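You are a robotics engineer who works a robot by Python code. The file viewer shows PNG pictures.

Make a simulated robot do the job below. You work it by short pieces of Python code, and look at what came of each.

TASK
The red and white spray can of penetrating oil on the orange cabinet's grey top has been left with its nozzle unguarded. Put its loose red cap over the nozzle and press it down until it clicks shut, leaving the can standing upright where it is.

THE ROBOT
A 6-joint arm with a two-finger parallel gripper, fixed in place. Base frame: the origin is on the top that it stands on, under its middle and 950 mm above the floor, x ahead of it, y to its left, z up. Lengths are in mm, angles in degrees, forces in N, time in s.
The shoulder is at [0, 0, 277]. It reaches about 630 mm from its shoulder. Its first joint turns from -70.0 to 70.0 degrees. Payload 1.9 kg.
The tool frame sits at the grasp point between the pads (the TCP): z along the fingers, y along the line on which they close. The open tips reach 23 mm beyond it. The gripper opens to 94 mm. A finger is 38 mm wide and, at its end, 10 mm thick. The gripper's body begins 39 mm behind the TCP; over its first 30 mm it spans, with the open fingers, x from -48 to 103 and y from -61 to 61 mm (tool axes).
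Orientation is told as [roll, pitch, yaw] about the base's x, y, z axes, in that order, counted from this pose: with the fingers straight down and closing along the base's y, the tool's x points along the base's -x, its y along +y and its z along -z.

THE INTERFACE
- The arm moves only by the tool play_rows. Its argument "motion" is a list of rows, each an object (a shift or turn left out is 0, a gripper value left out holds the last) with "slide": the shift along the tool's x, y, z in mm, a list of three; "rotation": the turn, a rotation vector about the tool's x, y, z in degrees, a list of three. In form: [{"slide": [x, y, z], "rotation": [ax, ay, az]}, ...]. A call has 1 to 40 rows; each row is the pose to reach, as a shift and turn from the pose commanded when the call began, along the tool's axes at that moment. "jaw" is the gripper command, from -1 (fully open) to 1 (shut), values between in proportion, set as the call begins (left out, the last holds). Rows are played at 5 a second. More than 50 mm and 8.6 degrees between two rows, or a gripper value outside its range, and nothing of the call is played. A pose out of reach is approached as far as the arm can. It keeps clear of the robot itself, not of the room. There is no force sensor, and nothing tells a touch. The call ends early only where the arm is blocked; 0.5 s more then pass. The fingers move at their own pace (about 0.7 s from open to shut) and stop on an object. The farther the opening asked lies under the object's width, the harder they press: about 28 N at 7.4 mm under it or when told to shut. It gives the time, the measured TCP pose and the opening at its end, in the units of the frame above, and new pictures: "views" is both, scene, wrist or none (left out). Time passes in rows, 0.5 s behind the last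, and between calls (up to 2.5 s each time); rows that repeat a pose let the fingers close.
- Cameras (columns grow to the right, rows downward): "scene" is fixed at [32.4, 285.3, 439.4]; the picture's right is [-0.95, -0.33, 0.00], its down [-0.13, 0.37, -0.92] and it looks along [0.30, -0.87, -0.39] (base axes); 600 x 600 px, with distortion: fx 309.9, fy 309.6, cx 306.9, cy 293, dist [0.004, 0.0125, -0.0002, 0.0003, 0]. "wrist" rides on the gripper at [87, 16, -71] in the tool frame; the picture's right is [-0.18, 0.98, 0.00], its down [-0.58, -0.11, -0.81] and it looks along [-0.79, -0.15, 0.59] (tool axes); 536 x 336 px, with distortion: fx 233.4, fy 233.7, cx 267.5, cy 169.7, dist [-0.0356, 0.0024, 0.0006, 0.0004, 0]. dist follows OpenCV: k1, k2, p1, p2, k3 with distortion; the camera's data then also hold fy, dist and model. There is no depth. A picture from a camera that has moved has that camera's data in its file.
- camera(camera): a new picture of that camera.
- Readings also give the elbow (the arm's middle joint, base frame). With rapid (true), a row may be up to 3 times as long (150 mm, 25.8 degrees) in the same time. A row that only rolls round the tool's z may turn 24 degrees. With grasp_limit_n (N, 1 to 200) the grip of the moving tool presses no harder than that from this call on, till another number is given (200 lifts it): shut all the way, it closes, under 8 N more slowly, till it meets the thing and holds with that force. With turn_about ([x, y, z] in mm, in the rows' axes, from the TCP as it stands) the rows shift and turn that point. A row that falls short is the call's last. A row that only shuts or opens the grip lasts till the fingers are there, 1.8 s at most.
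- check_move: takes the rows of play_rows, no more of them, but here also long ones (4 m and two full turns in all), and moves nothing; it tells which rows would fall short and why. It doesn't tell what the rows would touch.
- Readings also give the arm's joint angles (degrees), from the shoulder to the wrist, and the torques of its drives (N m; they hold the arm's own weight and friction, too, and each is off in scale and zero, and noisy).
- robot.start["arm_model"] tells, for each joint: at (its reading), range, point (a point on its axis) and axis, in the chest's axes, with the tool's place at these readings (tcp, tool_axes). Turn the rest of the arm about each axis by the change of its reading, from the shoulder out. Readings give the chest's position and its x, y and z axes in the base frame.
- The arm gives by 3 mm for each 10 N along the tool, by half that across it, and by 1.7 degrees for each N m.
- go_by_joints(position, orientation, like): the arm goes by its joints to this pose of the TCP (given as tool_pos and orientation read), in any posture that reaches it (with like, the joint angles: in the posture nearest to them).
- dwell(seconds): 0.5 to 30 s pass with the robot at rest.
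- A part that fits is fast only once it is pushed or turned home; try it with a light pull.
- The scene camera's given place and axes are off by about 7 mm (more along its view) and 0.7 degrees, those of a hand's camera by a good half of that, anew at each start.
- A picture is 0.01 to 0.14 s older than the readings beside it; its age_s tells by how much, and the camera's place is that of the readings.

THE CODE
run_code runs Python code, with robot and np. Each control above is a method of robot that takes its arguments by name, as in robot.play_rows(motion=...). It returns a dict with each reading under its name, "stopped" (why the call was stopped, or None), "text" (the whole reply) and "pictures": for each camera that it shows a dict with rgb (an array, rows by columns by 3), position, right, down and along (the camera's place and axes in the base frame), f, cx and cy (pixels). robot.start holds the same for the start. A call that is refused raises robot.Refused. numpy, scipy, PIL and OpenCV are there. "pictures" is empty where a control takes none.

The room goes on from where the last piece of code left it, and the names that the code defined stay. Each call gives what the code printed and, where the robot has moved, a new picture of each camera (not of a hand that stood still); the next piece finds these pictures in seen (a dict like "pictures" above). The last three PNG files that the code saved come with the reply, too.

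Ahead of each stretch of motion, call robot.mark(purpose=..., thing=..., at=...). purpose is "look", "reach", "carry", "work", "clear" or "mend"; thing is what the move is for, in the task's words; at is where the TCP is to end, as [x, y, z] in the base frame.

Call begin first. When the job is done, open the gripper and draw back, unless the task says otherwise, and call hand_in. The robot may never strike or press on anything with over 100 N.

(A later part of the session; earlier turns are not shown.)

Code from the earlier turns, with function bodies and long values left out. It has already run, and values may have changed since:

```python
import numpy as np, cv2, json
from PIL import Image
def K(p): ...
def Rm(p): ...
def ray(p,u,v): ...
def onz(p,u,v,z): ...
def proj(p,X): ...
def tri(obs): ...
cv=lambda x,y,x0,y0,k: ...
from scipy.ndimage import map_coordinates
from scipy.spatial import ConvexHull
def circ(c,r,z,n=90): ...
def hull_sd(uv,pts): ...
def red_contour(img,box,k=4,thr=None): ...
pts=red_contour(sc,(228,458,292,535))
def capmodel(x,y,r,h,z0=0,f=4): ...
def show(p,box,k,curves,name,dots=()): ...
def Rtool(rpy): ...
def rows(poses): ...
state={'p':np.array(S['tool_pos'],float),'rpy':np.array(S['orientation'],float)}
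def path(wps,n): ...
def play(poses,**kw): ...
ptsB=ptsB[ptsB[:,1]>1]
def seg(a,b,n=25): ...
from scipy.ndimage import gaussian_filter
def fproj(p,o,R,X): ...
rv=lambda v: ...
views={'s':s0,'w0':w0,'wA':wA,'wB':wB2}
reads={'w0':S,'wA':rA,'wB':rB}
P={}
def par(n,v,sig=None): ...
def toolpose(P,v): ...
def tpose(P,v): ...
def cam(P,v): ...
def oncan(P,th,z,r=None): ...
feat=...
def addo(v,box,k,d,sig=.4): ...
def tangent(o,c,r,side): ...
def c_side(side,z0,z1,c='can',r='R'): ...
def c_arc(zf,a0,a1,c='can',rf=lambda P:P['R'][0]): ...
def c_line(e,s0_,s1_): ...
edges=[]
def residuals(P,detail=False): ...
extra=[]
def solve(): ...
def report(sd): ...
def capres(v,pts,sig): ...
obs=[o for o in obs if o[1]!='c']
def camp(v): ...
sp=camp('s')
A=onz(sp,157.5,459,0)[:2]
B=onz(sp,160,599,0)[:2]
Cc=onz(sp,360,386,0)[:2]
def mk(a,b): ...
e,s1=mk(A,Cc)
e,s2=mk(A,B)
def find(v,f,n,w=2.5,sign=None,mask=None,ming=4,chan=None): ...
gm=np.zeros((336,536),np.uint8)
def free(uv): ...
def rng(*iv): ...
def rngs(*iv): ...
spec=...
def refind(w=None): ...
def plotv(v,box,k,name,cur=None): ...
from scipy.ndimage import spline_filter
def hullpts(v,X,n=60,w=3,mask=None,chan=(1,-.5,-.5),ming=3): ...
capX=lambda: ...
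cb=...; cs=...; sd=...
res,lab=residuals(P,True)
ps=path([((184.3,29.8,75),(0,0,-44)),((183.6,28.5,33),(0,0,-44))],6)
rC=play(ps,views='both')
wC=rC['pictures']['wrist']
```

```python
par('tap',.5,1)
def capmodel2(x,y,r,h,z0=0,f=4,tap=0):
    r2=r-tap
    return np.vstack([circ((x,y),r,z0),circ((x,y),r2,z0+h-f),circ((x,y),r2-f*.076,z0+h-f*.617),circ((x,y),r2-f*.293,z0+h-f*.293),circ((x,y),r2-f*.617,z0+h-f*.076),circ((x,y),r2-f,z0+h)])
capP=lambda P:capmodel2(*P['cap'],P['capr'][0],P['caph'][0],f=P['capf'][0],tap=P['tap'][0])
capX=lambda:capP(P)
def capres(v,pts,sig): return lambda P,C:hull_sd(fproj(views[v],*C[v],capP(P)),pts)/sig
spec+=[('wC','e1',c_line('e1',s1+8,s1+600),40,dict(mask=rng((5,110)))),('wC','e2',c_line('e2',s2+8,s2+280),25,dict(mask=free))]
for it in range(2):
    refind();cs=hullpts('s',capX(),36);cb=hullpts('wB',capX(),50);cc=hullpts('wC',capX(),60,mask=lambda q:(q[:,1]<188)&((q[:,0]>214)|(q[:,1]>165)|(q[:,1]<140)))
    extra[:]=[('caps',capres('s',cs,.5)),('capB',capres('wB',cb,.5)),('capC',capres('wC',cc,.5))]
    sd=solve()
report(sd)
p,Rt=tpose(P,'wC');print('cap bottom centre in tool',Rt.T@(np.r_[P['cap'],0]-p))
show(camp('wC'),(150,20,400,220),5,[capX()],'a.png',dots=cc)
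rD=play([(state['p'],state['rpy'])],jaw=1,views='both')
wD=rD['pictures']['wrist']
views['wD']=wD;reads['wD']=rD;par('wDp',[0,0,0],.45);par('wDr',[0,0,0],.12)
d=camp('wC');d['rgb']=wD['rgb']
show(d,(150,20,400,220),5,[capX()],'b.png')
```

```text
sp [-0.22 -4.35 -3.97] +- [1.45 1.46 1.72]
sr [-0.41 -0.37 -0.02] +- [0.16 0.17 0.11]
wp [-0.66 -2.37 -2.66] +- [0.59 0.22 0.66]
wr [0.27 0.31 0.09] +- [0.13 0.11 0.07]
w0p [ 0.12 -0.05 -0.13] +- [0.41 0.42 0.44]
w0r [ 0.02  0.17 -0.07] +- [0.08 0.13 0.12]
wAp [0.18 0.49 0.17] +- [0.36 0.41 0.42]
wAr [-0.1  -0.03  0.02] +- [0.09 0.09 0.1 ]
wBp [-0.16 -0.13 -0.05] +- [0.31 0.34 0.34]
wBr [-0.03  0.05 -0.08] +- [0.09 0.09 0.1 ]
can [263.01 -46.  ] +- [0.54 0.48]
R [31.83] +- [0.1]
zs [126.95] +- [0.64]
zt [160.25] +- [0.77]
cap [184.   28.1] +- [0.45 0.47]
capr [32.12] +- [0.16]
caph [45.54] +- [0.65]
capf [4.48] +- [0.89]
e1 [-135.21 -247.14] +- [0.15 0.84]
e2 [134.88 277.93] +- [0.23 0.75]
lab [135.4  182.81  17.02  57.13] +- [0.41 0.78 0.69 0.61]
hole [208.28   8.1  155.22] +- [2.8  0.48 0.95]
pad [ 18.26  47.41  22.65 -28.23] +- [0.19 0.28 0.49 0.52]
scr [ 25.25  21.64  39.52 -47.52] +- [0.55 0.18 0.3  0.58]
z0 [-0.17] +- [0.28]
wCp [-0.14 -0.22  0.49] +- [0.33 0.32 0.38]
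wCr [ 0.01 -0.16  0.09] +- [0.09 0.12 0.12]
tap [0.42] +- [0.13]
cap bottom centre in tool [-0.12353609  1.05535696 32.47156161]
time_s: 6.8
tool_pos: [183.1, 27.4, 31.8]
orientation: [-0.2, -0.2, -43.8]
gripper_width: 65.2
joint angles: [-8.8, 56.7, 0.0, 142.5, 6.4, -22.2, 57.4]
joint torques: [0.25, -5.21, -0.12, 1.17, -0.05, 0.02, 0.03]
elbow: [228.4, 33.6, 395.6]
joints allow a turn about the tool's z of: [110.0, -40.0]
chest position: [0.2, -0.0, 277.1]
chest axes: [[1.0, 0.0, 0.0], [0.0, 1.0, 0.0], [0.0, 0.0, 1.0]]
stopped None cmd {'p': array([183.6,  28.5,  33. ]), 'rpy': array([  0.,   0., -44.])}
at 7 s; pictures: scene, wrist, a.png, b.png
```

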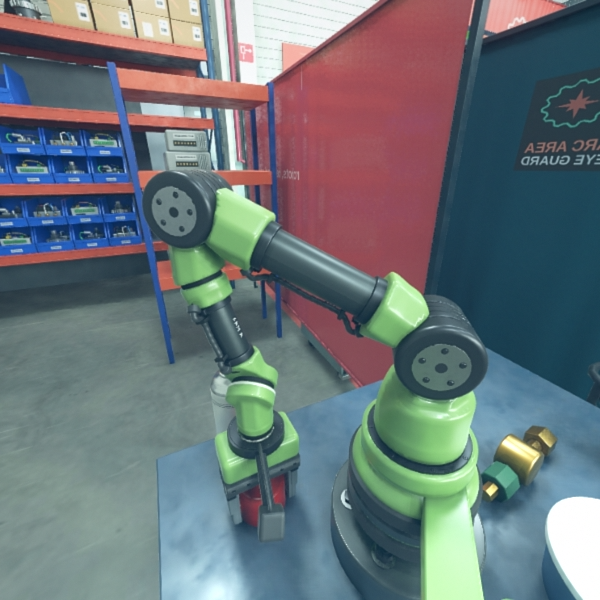

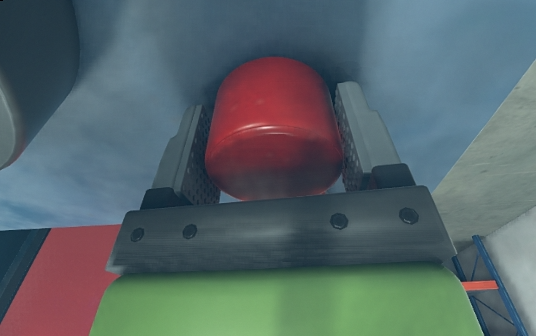

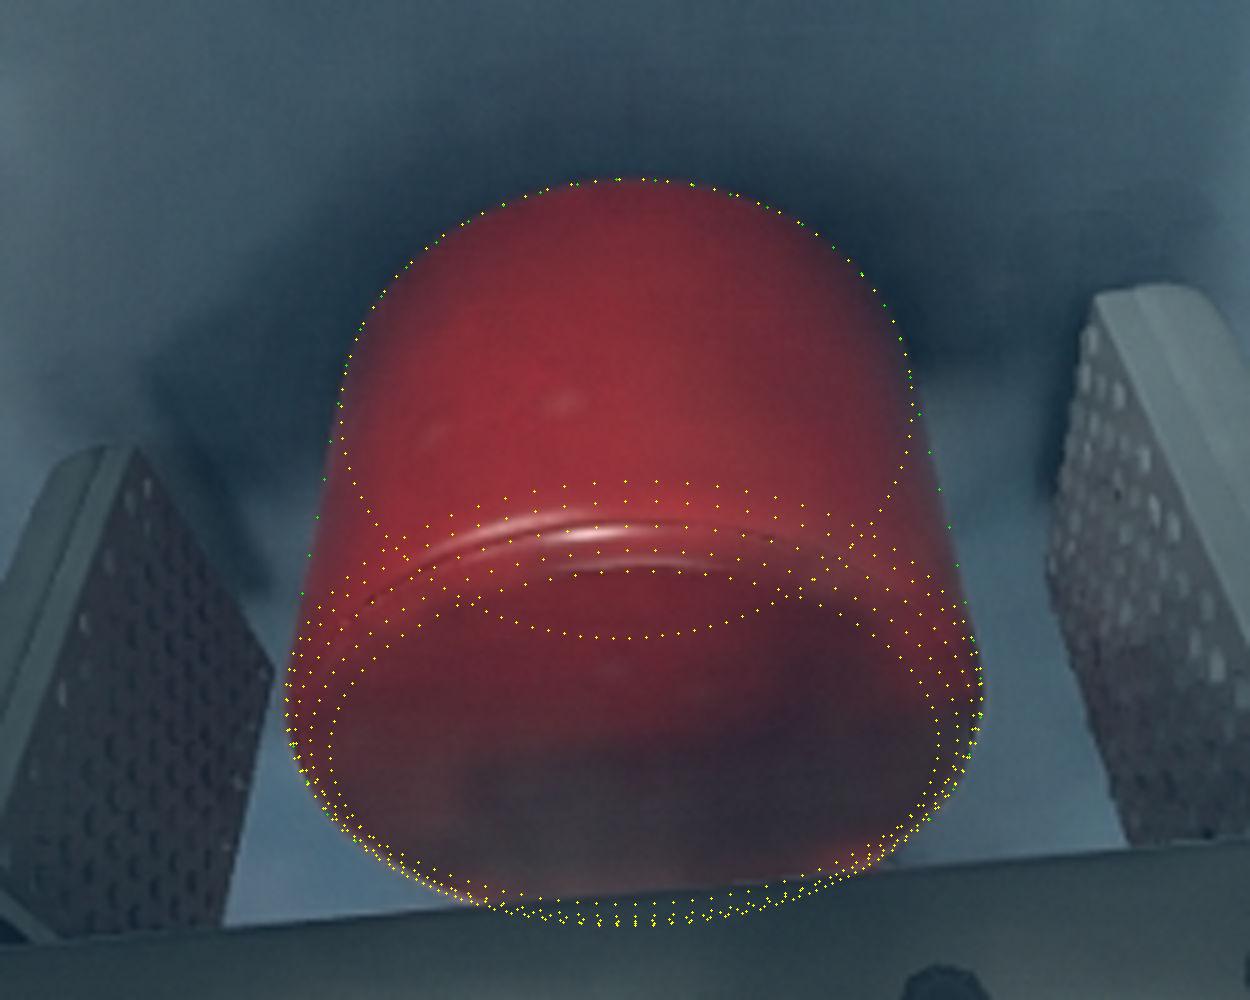

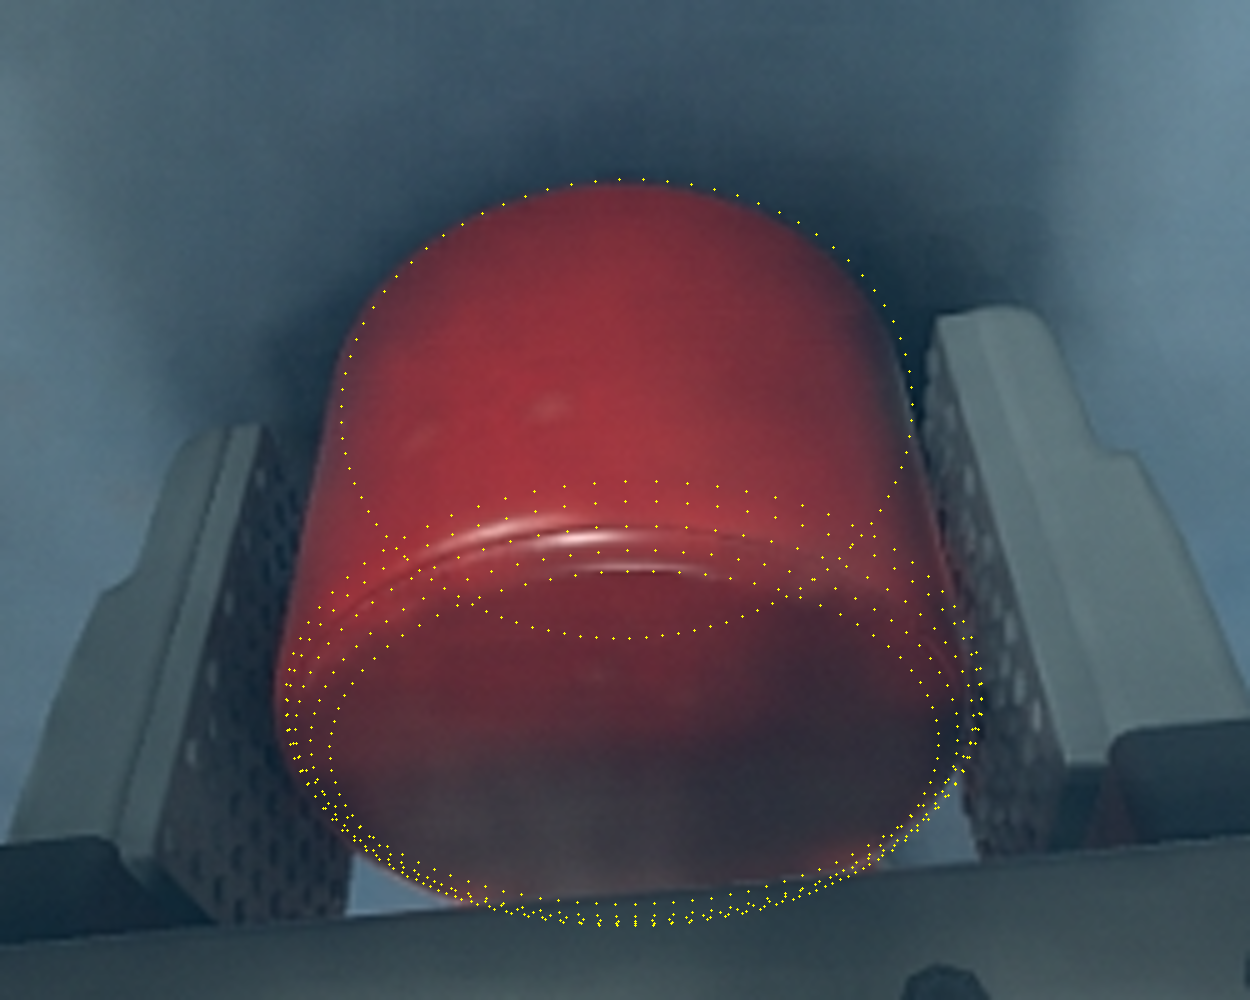

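```python
ps=path([((188,29,85),(0,0,-43)),((195,24,150),(0,0,-38)),((222,-3,207),(0,0,-26)),((263,-46,208),(0,0,-12))],14)
for p,r in ps: print(p.round(1),r.round(1),'r',np.hypot(*p[:2]).round(1),'dist to can',np.linalg.norm(p[:2]-P['can']).round(1))
chk=robot.check_move(motion=rows(ps))['text'];print(chk)
if 'every row is in reach' in chk:
    robot.mark(purpose='carry',thing='red cap',at=[263,-46,160])
    rE=play(ps,views='both')
    wE=rE['pictures']['wrist'];sE=rE['pictures']['scene']
    views['wE']=wE;reads['wE']=rE;par('wEp',[0,0,0],.45);par('wEr',[0,0,0],.12)
    print(tpose(P,'wE')[0])
    Image.fromarray(sE['rgb']).crop((170,280,310,480)).resize((840,1200),Image.BICUBIC).save('b.png')
    show(camp('wE'),(150,0,400,220),5,[circ(P['can'],P['R'][0],P['zs'][0])],'a.png')
```

```text
[184.6  28.7  44.6] [  0.    0.  -43.9] r 186.9 dist to can 108.3
[186.   28.9  59.7] [  0.    0.  -43.7] r 188.2 dist to can 107.4
[187.4  29.   77.6] [  0.    0.  -43.2] r 189.7 dist to can 106.5
[188.9  28.8  97.8] [  0.    0.  -42.4] r 191.1 dist to can 105.3
[190.6  27.9 119.4] [  0.   0. -41.] r 192.6 dist to can 103.5
[193.5  25.4 141.8] [  0.    0.  -38.9] r 195.1 dist to can 99.7
[198.5  20.6 164.3] [  0.    0.  -36.1] r 199.6 dist to can 92.8
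[205.9  13.4 184.6] [  0.    0.  -32.6] r 206.3 dist to can 82.4
[215.2   4.  200.3] [  0.    0.  -28.6] r 215.2 dist to can 69.2
[225.7  -6.9 209.3] [  0.    0.  -24.6] r 225.8 dist to can 54.1
[236.7 -18.3 212.2] [  0.    0.  -20.8] r 237.4 dist to can 38.3
[247.  -29.2 211.6] [  0.    0.  -17.3] r 248.8 dist to can 23.2
[256.  -38.6 209.8] [  0.    0.  -14.3] r 258.9 dist to can 10.1
[263. -46. 208.] [  0.   0. -12.] r 267.0 dist to can 0.0
every row is in reach
time_s: 10.2
tool_pos: [262.8, -47.0, 207.5]
orientation: [-0.1, -0.1, -11.9]
gripper_width: 65.2
joint angles: [10.0, 20.8, 0.0, 117.5, -12.9, 48.5, -10.7]
joint torques: [0.71, -5.78, -0.01, -1.68, 0.08, 0.14, -0.03]
elbow: [111.1, -18.9, 509.6]
joints allow a turn about the tool's z of: [180.0, -160.0]
chest position: [0.2, -0.0, 277.1]
chest axes: [[1.0, 0.0, 0.0], [0.0, 1.0, 0.0], [0.0, 0.0, 1.0]]
stopped None cmd {'p': array([263., -46., 208.]), 'rpy': array([  0.,   0., -12.])}
[263.04340795 -46.76783029 206.83428656]
at 10 s; pictures: scene, wrist, b.png, a.png
```

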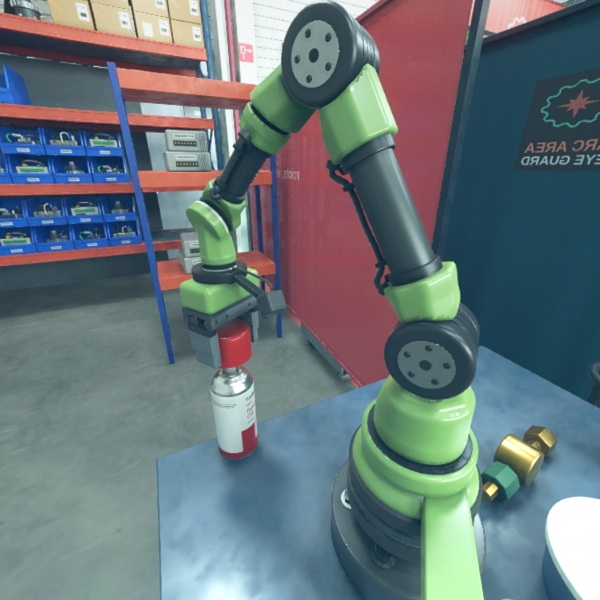

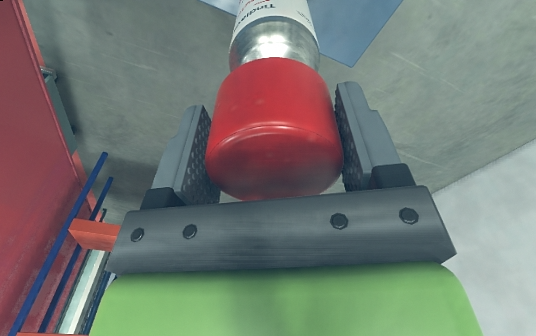

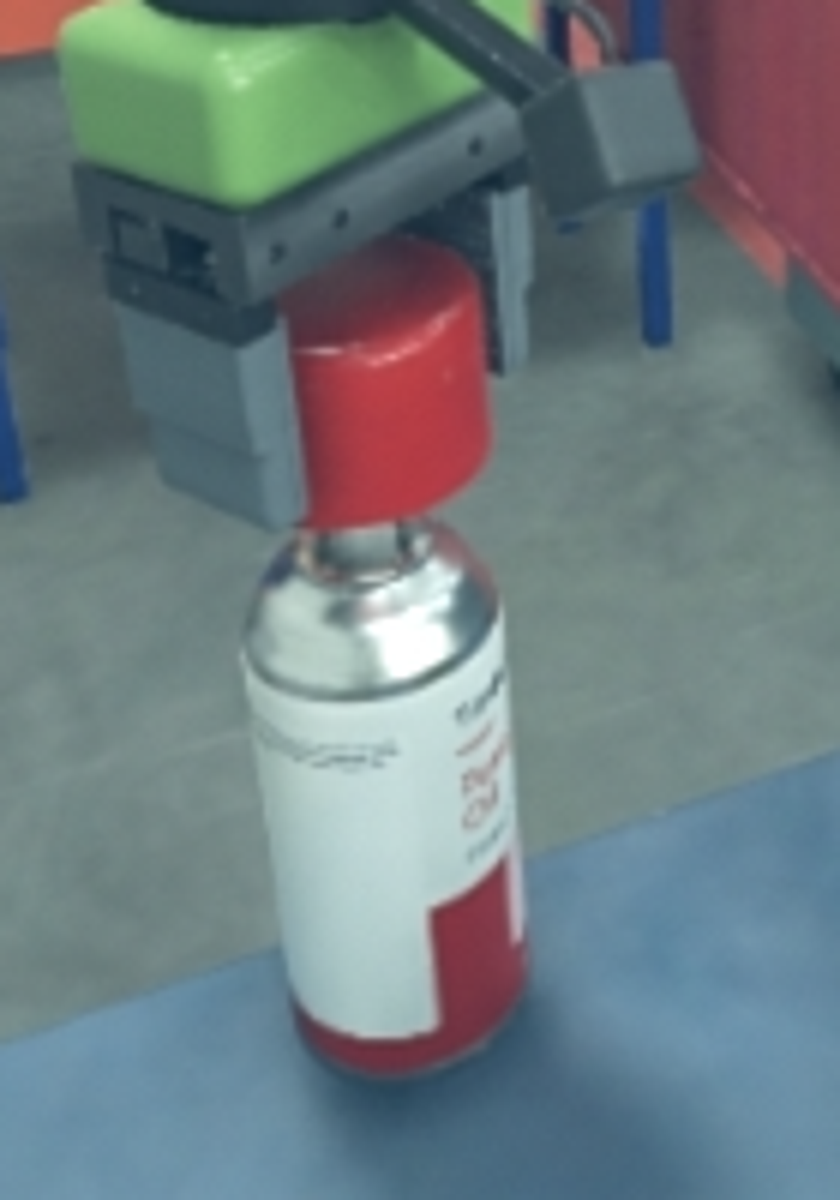

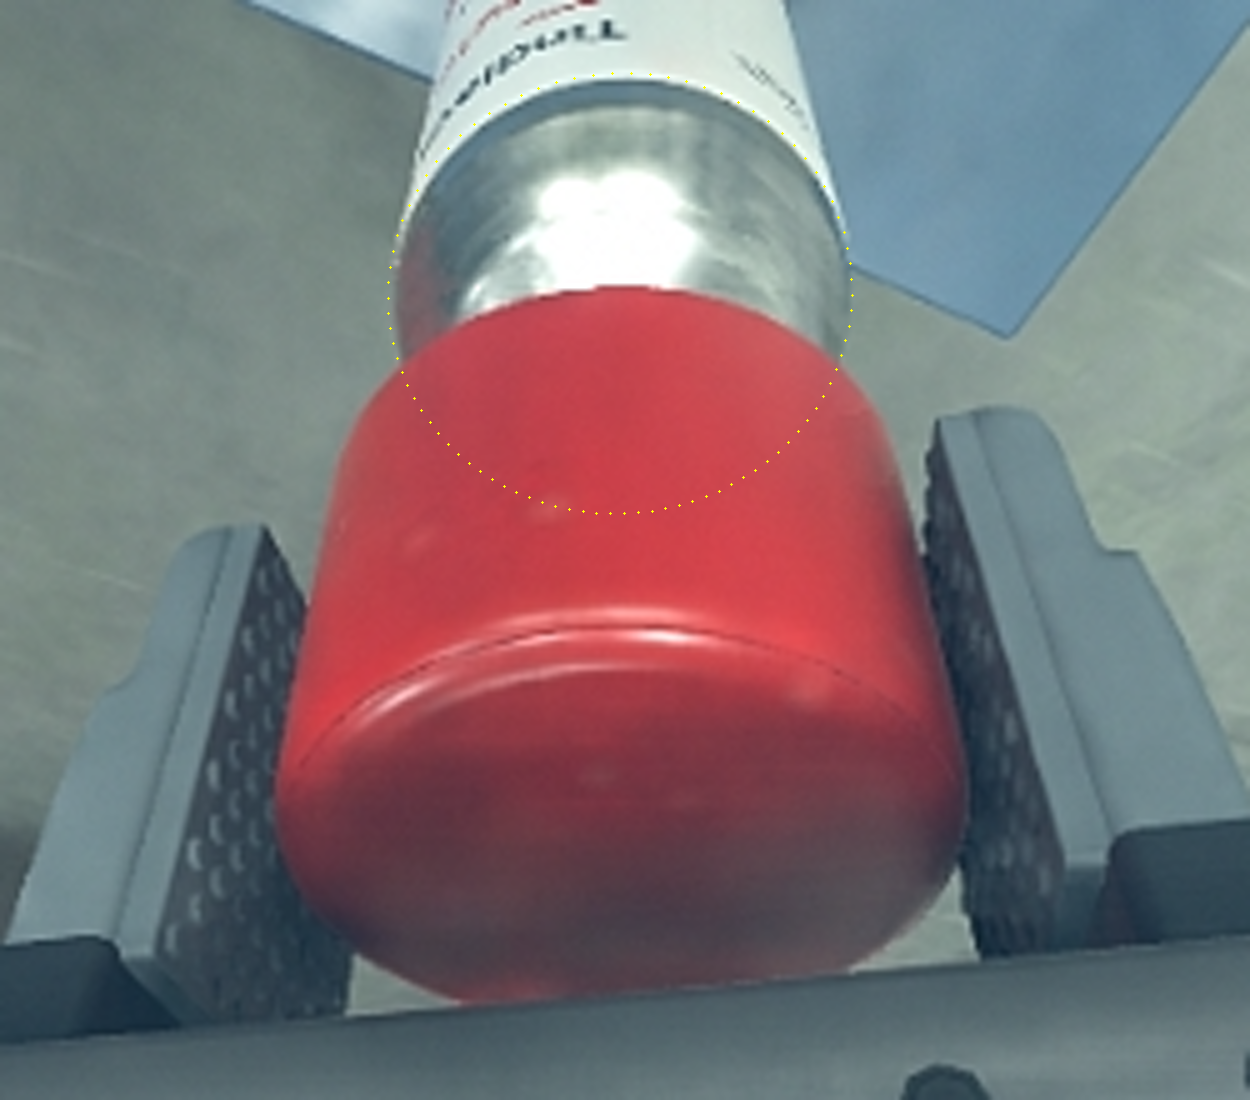

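```python
views['sE']=sE
par('hold',[0,0,32.3],[2,.5,1.]);par('holdr',[0,0],.5)
def heldX(P,v):
    p,Rt=tpose(P,v);X=capmodel2(0,0,P['capr'][0],P['caph'][0],f=P['capf'][0],tap=P['tap'][0])*[1,1,-1]
    return (X@rv(np.r_[P['holdr'],0]).T+P['hold'])@Rt.T+p
def heldres(v,w,pts,sig): return lambda P,C:hull_sd(fproj(views[v],*C[v],heldX(P,w)),pts)/sig
par('wDp',[0,0,0],.45);par('wDr',[0,0,0],.12)
spec+=[('wE','l',c_side(1,92,122),8,{}),('wE','r',c_side(-1,92,122),8,{}),('wE','top',c_arc(lambda P:P['zs'][0],-65,65),22,dict(w=2.5)),
 ('wE','e1',c_line('e1',s1+8,s1+250),25,dict(mask=rng((195,232),(324,350)))),('wE','e2',c_line('e2',s2+8,s2+180),15,dict(mask=lambda q:q[:,1]<62))]
for n in('Rso','Rsi','Lsi'):
    feat['E'+n]=lambda P,n=n:(lambda p,R:p+R@feat[n](P))(*tpose(P,'wE'))
addo('s',(170,280),6,dict(ERso=(278,251),ERsi=(341,217),ELsi=(476,146)))
for it in range(2):
    refind()
    he=hullpts('wE',heldX(P,'wE'),70,mask=lambda q:q[:,1]<192)
    hs=hullpts('sE',heldX(P,'wE'),50,w=2.5,mask=lambda q:(q[:,0]>222)&((q[:,1]>340)|(q[:,0]>238)))
    extra[3:]=[('heldE',heldres('wE','wE',he,.5)),('heldS',heldres('sE','wE',hs,.5))]
    sd=solve()
report(sd)
p,Rt=tpose(P,'wE');print('tool',p,'cap rim centre',p+Rt@P['hold'],'axis',Rt@rv(np.r_[P['holdr'],0])@[0,0,-1],'can',P['can'])
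res,lab=residuals(P,True)
print([(l,len(x),float(round(x.mean(),1)),float(round(x.std(),1))) for l,x in zip(lab,res) if 'E' in l or 'held' in l])
show(camp('wE'),(150,0,400,220),5,[circ(P['can'],P['R'][0],P['zs'][0]),heldX(P,'wE')],'a.png',dots=he)
show(camp('sE'),(190,300,280,410),10,[circ(P['can'],P['R'][0],P['zs'][0]),heldX(P,'wE')],'b.png',dots=hs)
```

```text
sp [-0.61 -4.62 -5.79] +- [1.33 1.32 1.41]
sr [-0.52 -0.21  0.07] +- [0.14 0.16 0.09]
wp [-0.51 -2.46 -2.39] +- [0.53 0.2  0.57]
wr [0.33 0.27 0.1 ] +- [0.12 0.1  0.06]
w0p [ 0.14 -0.31 -0.28] +- [0.41 0.45 0.48]
w0r [ 0.    0.18 -0.14] +- [0.08 0.13 0.15]
wAp [ 0.23  0.44 -0.  ] +- [0.35 0.37 0.4 ]
wAr [-0.08 -0.04  0.03] +- [0.08 0.09 0.09]
wBp [-0.05  0.06 -0.27] +- [0.29 0.32 0.31]
wBr [-0.07  0.04 -0.06] +- [0.08 0.08 0.09]
can [263.67 -46.17] +- [0.48 0.38]
R [31.78] +- [0.09]
zs [125.74] +- [0.53]
zt [159.29] +- [0.67]
cap [184.14  28.2 ] +- [0.42 0.41]
capr [32.14] +- [0.13]
caph [45.63] +- [0.59]
capf [5.12] +- [0.85]
e1 [-135.15 -247.33] +- [0.13 0.75]
e2 [135.11 277.3 ] +- [0.21 0.67]
lab [135.6  183.16  16.08  56.25] +- [0.41 0.78 0.63 0.53]
hole [207.97   8.23 154.52] +- [2.75 0.49 0.9 ]
pad [ 18.3   47.41  22.82 -28.01] +- [0.18 0.26 0.43 0.46]
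scr [ 25.57  21.56  39.38 -47.41] +- [0.48 0.14 0.23 0.51]
z0 [-0.2] +- [0.28]
wCp [ 0.1  -0.2   0.37] +- [0.31 0.3  0.34]
wCr [-0.01 -0.15  0.11] +- [0.09 0.12 0.13]
tap [0.44] +- [0.11]
wDp [-0.  0. -0.] +- [0.45 0.45 0.45]
wDr [-0. -0.  0.] +- [0.12 0.12 0.12]
wEp [-0.5   0.07  0.69] +- [0.36 0.31 0.48]
wEr [-0.01  0.04  0.02] +- [0.09 0.09 0.1 ]
hold [-0.22 -0.05 32.11] +- [0.43 0.12 0.36]
holdr [-0.1   0.06] +- [0.2  0.38]
tool [262.54662287 -46.70070791 207.52114503] cap rim centre [262.74673186 -46.88565456 175.40670383] axis [8.72200419e-04 7.33795812e-04 9.99999350e-01] can [263.66568282 -46.16756983]
[('prwEp', 3, 0.2, 1.1), ('prwEr', 3, 0.1, 0.2), ('sERso', 2, 0.4, 0.3), ('sERsi', 2, 0.3, 0.4), ('sELsi', 2, -0.4, 0.1), ('wEl', 7, -0.3, 2.3), ('wEr', 7, 0.9, 1.5), ('wEtop', 22, -0.0, 0.4), ('wEe1', 6, 0.1, 0.9), ('wEe2', 6, 0.3, 0.1), ('heldE', 54, -0.0, 0.4), ('heldS', 23, 0.0, 0.2)]
at 10 s; pictures: a.png, b.png
```

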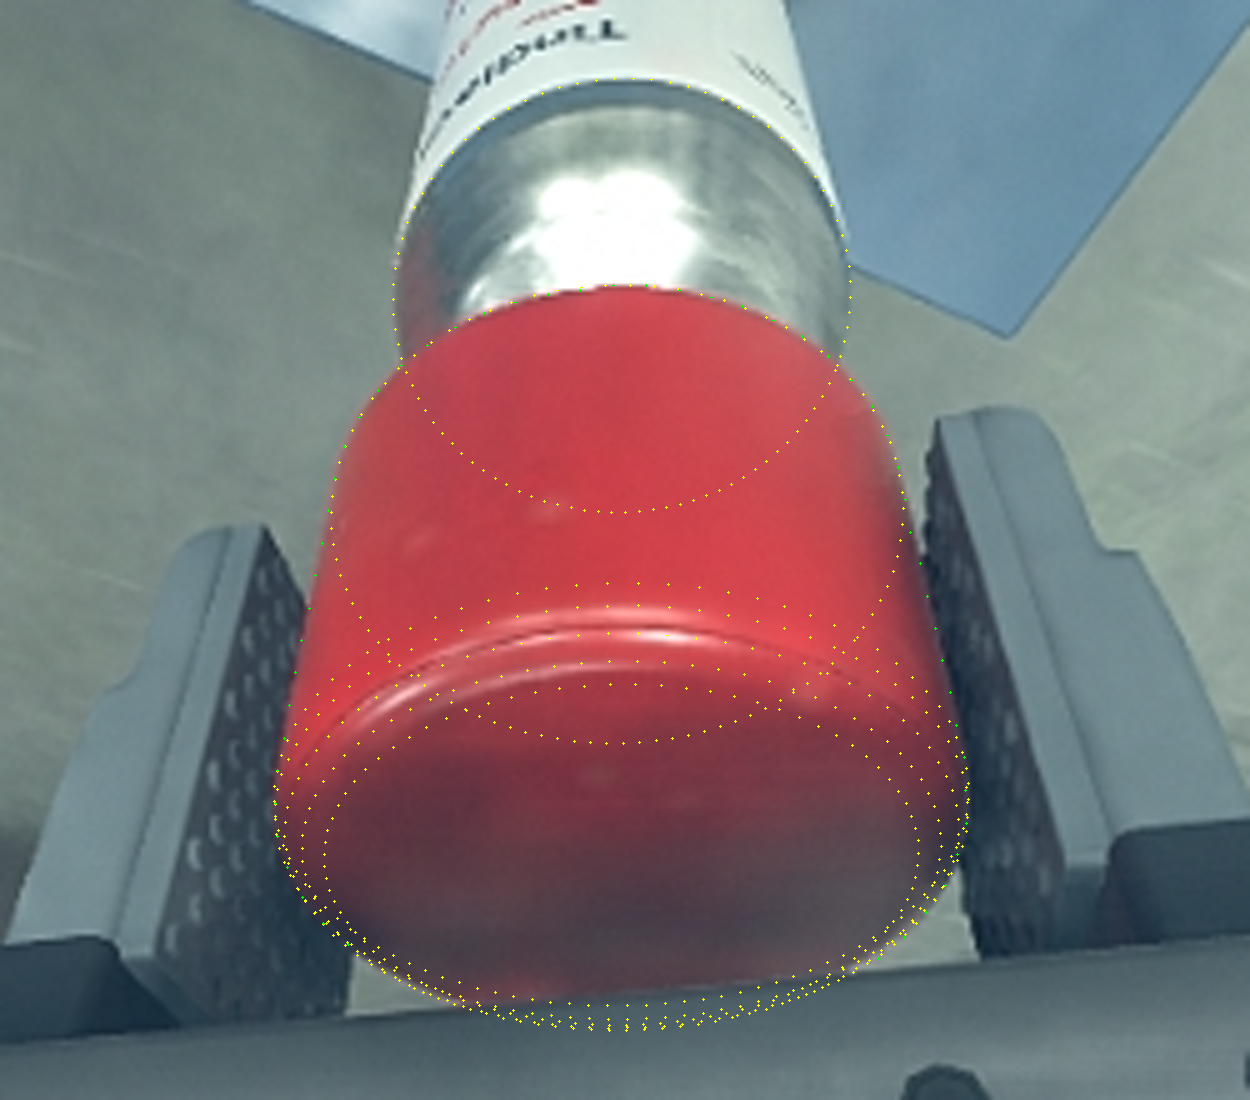

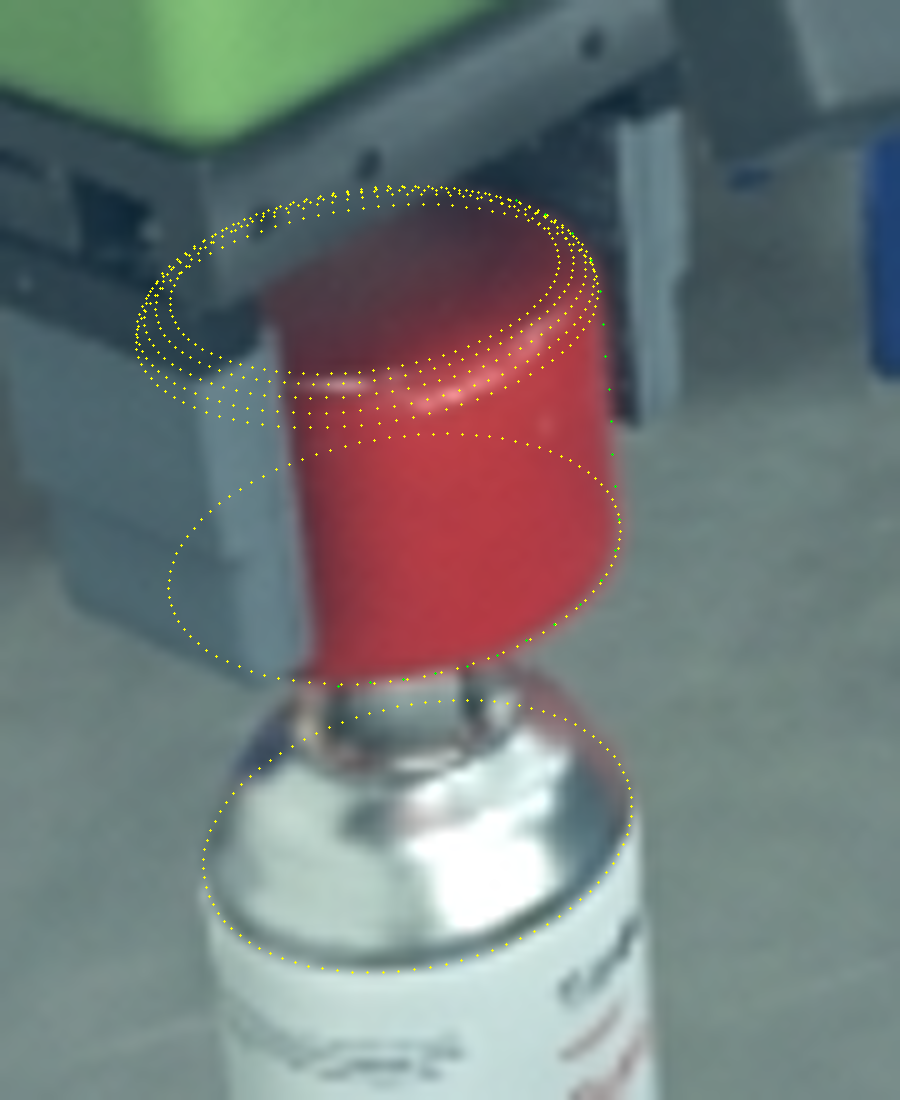

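```python
rF=play(path([((263.8,-45.4,166),(0,0,-12))],5),views='both')
wF=rF['pictures']['wrist'];sF=rF['pictures']['scene']
def addview(n,r):
    views['w'+n]=r['pictures']['wrist'];views['s'+n]=r['pictures']['scene'];reads['w'+n]=r;par('w'+n+'p',[0,0,0],.45);par('w'+n+'r',[0,0,0],.12)
addview('F',rF);print(tpose(P,'wF')[0])
show(camp('wF'),(150,0,400,220),5,[circ(P['can'],P['R'][0],P['zs'][0]),heldX(P,'wF')[:90]],'a.png')
show(camp('sF'),(190,320,280,470),8,[circ(P['can'],P['R'][0],P['zs'][0]),heldX(P,'wF')[:90]],'b.png')
```

```text
time_s: 11.6
tool_pos: [264.9, -45.6, 167.6]
orientation: [-0.1, 0.0, -11.9]
gripper_width: 65.2
joint angles: [9.8, 27.7, 0.0, 120.8, -9.5, 36.5, -7.1]
joint torques: [0.57, -5.22, -0.05, -1.22, 0.06, -0.05, 0.02]
elbow: [138.1, -25.8, 495.7]
joints allow a turn about the tool's z of: [180.0, -160.0]
chest position: [0.2, -0.0, 277.1]
chest axes: [[1.0, 0.0, 0.0], [0.0, 1.0, 0.0], [0.0, 0.0, 1.0]]
stopped None cmd {'p': array([263.8, -45.4, 166. ]), 'rpy': array([  0.,   0., -12.])}
[263.97994457 -45.61056897 167.03926318]
at 12 s; pictures: scene, wrist, a.png, b.png
```

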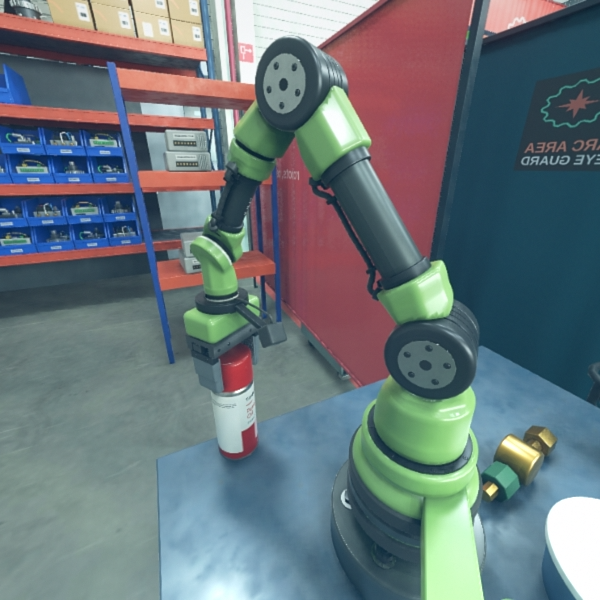

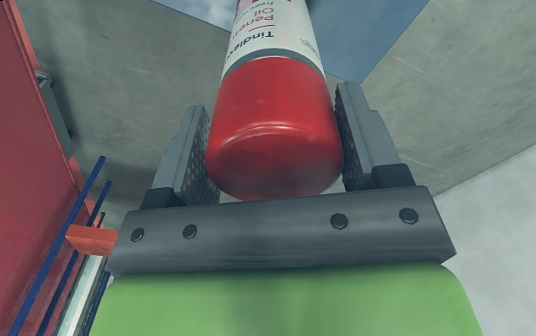

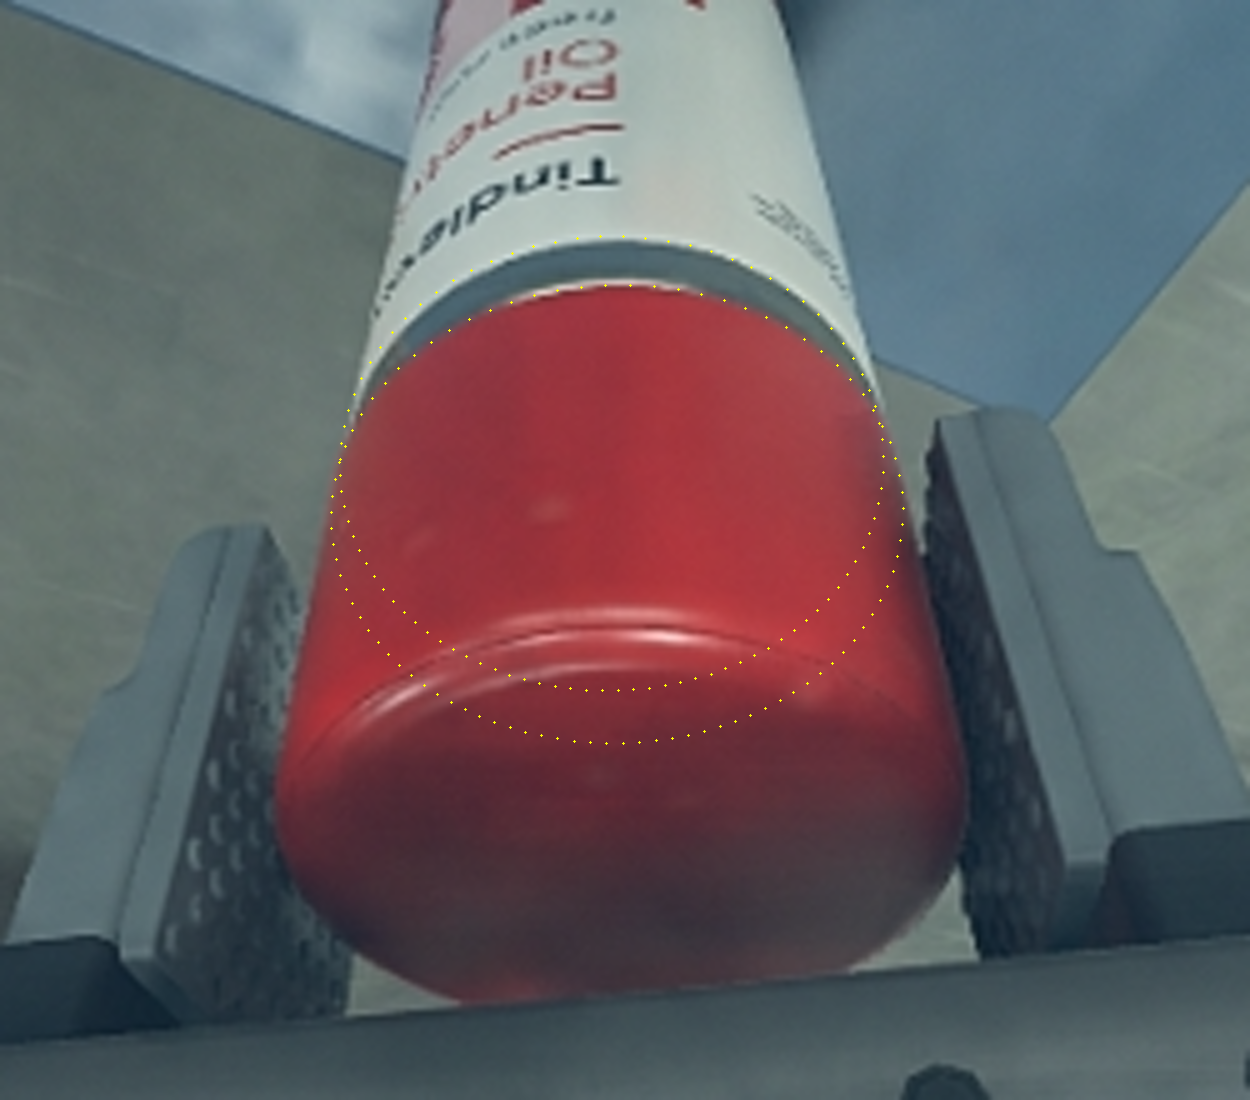

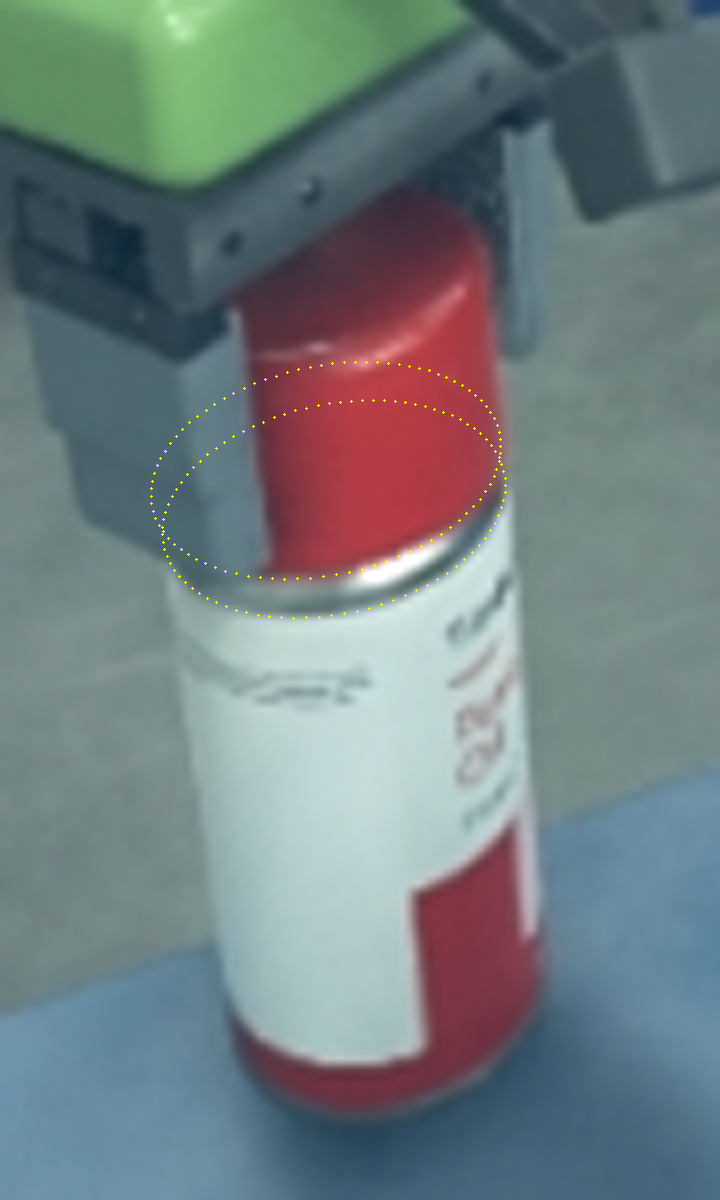

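```python
spec+=[('wF','l',c_side(1,70,118),10,{}),('wF','r',c_side(-1,70,118),10,{}),('wF','top',c_arc(lambda P:P['zs'][0],-50,50),22,dict(w=1.8)),
 ('wF','e1',c_line('e1',s1+8,s1+250),25,dict(mask=rng((155,228),(327,342)))),('wF','e2',c_line('e2',s2+8,s2+180),15,dict(mask=lambda q:q[:,1]<72))]
for n in('Rso','Rsi','Lsi'):
    feat['F'+n]=lambda P,n=n:(lambda p,R:p+R@feat[n](P))(*tpose(P,'wF'))
addo('s',(190,320),8,dict(FRso=(232,242),FRsi=(309,192),FLsi=(485,82)))
for it in range(2):
    refind()
    hs2=hullpts('sF',heldX(P,'wF'),50,w=2.5,mask=lambda q:(q[:,0]>226)&((q[:,1]>365)|(q[:,0]>243)))
    extra[5:]=[('heldSF',heldres('sF','wF',hs2,.5))]
    sd=solve()
p,Rt=tpose(P,'wF');print('tool',p,'cap rim centre',p+Rt@P['hold'],'axis',Rt@rv(np.r_[P['holdr'],0])@[0,0,-1],'can',P['can'],P['zs'],P['zt'])
res,lab=residuals(P,True)
print([(l,len(x),float(round(x.mean(),1)),float(round(x.std(),1))) for l,x in zip(lab,res) if 'F' in l or 'held' in l])
```

```text
tool [263.57150269 -45.92577205 167.10936226] cap rim centre [263.62747764 -46.05193401 135.08377026] axis [1.36424499e-03 7.58285614e-05 9.99999067e-01] can [263.81067718 -46.04629382] [125.70271406] [159.33723249]
[('prwFp', 3, -0.5, 0.5), ('prwFr', 3, 0.1, 0.3), ('sFRso', 2, 0.1, 0.1), ('sFRsi', 2, 0.2, 0.5), ('sFLsi', 2, -0.6, 0.1), ('wFl', 10, -0.8, 2.2), ('wFr', 10, 0.4, 1.8), ('wFtop', 22, -0.0, 0.2), ('wFe1', 8, -0.2, 0.8), ('wFe2', 6, -0.0, 0.2), ('heldE', 54, -0.0, 0.4), ('heldS', 23, 0.1, 0.2), ('heldSF', 21, -0.1, 0.2)]
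at 12 s; pictures: none, as the robot has not moved
```

```python
robot.mark(purpose='work',thing='red cap',at=[263.9,-45.4,157])
rG=play(path([((263.9,-45.4,148),(0,0,-12))],6),views='both')
addview('G',rG);print(tpose(P,'wG')[0])
show(camp('wG'),(150,0,400,220),5,[circ(P['can'],P['R'][0],P['zs'][0]),heldX(P,'wG')[:90]],'a.png')
show(camp('sG'),(190,320,280,470),8,[],'b.png')
```

```text
time_s: 13.1
tool_pos: [263.0, -45.6, 160.4]
orientation: [0.1, -0.3, -11.7]
gripper_width: 65.3
joint angles: [10.1, 28.9, 0.0, 121.4, -8.5, 34.1, -7.1]
joint torques: [1.57, 3.88, -0.01, 2.5, -0.34, -0.69, 0.0]
elbow: [142.9, -23.3, 489.9]
joints allow a turn about the tool's z of: [180.0, -160.0]
chest position: [0.2, -0.0, 277.1]
chest axes: [[1.0, 0.0, 0.0003], [0.0, 1.0, 0.0], [-0.0003, 0.0, 1.0]]
stopped None cmd {'p': array([263.9, -45.4, 148. ]), 'rpy': array([  0.,   0., -12.])}
[263.34180845 -45.22036974 160.21907596]
at 13 s; pictures: scene, wrist, a.png, b.png
```

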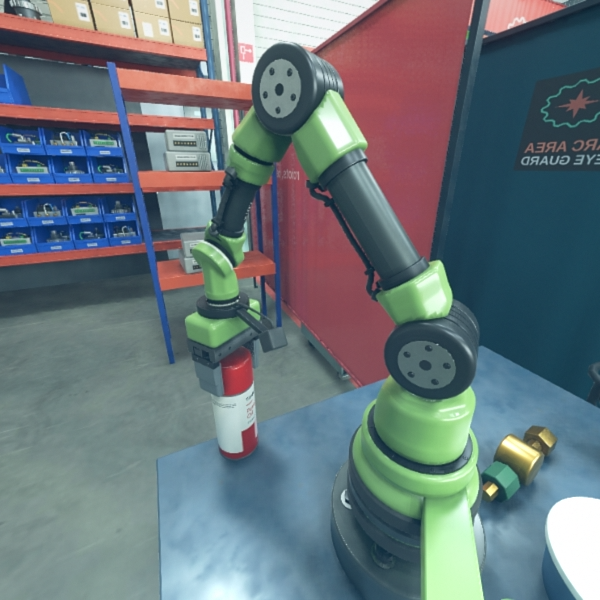

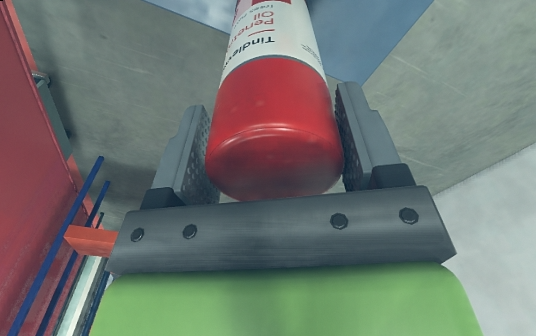

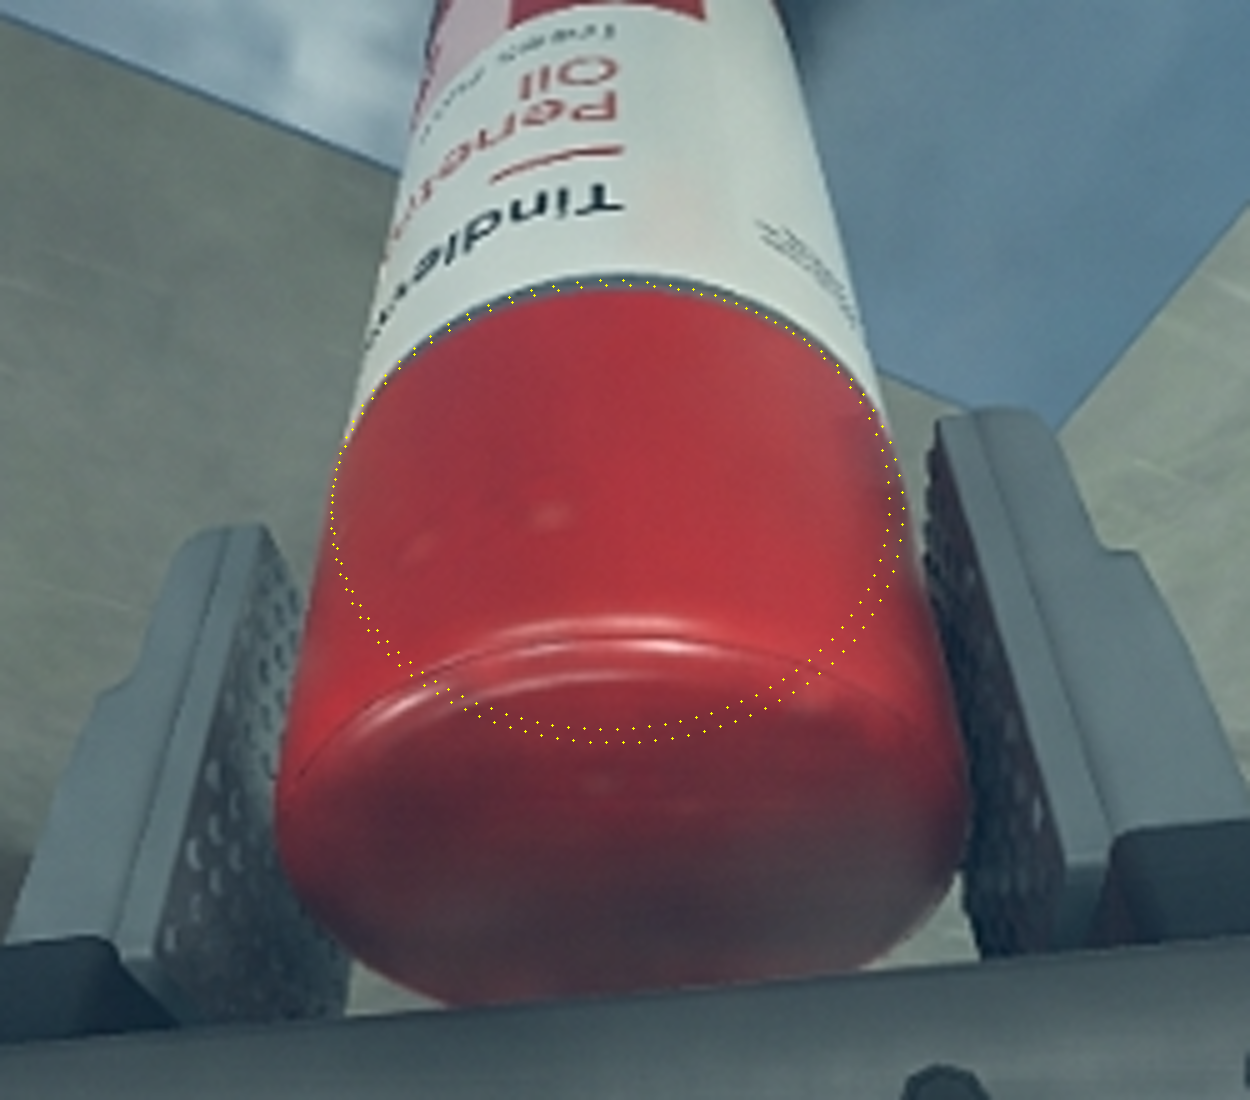

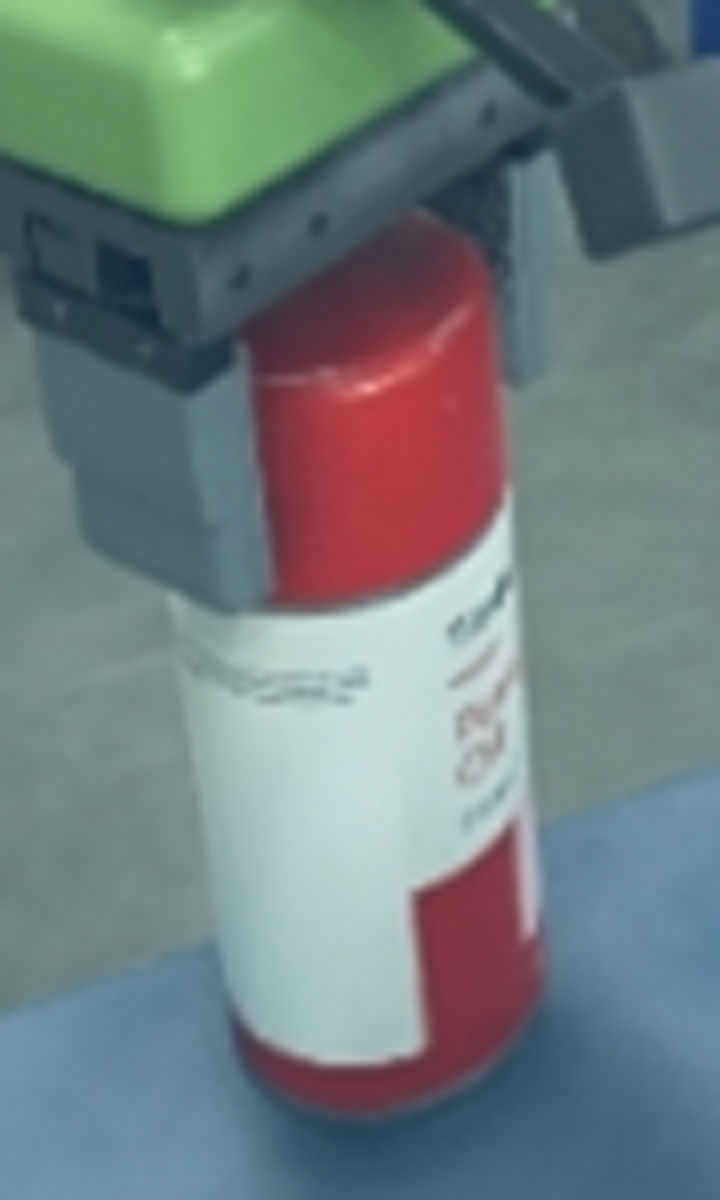

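```python
rH=play(path([((263.9,-45.4,141),(0,0,-12))],4),views='both')
addview('H',rH);print(tpose(P,'wH')[0])
show(camp('wH'),(150,0,400,220),5,[],'a.png')
show(camp('sH'),(190,320,280,470),8,[],'b.png')
```

```text
time_s: 13.9
tool_pos: [264.2, -45.0, 160.7]
orientation: [0.2, -0.3, -11.9]
gripper_width: 65.2
joint angles: [9.9, 28.7, 0.0, 121.5, -8.6, 34.1, -6.9]
joint torques: [0.4, -4.62, -0.07, -1.17, -0.11, -0.08, 0.06]
elbow: [142.9, -23.3, 489.9]
joints allow a turn about the tool's z of: [180.0, -160.0]
chest position: [0.2, -0.0, 277.1]
chest axes: [[1.0, 0.0, 0.0], [0.0, 1.0, 0.0], [0.0, 0.0, 1.0]]
stopped in row 2: the arm was blocked; the commanded pose is now the measured one
stopped stopped in row 2: the arm was blocked; the commanded pose is now the measured one cmd {'p': array([263.9, -45.4, 141. ]), 'rpy': array([  0.,   0., -12.])}
[263.82354222 -44.71712032 160.67894298]
at 14 s; pictures: scene, wrist, a.png, b.png
```

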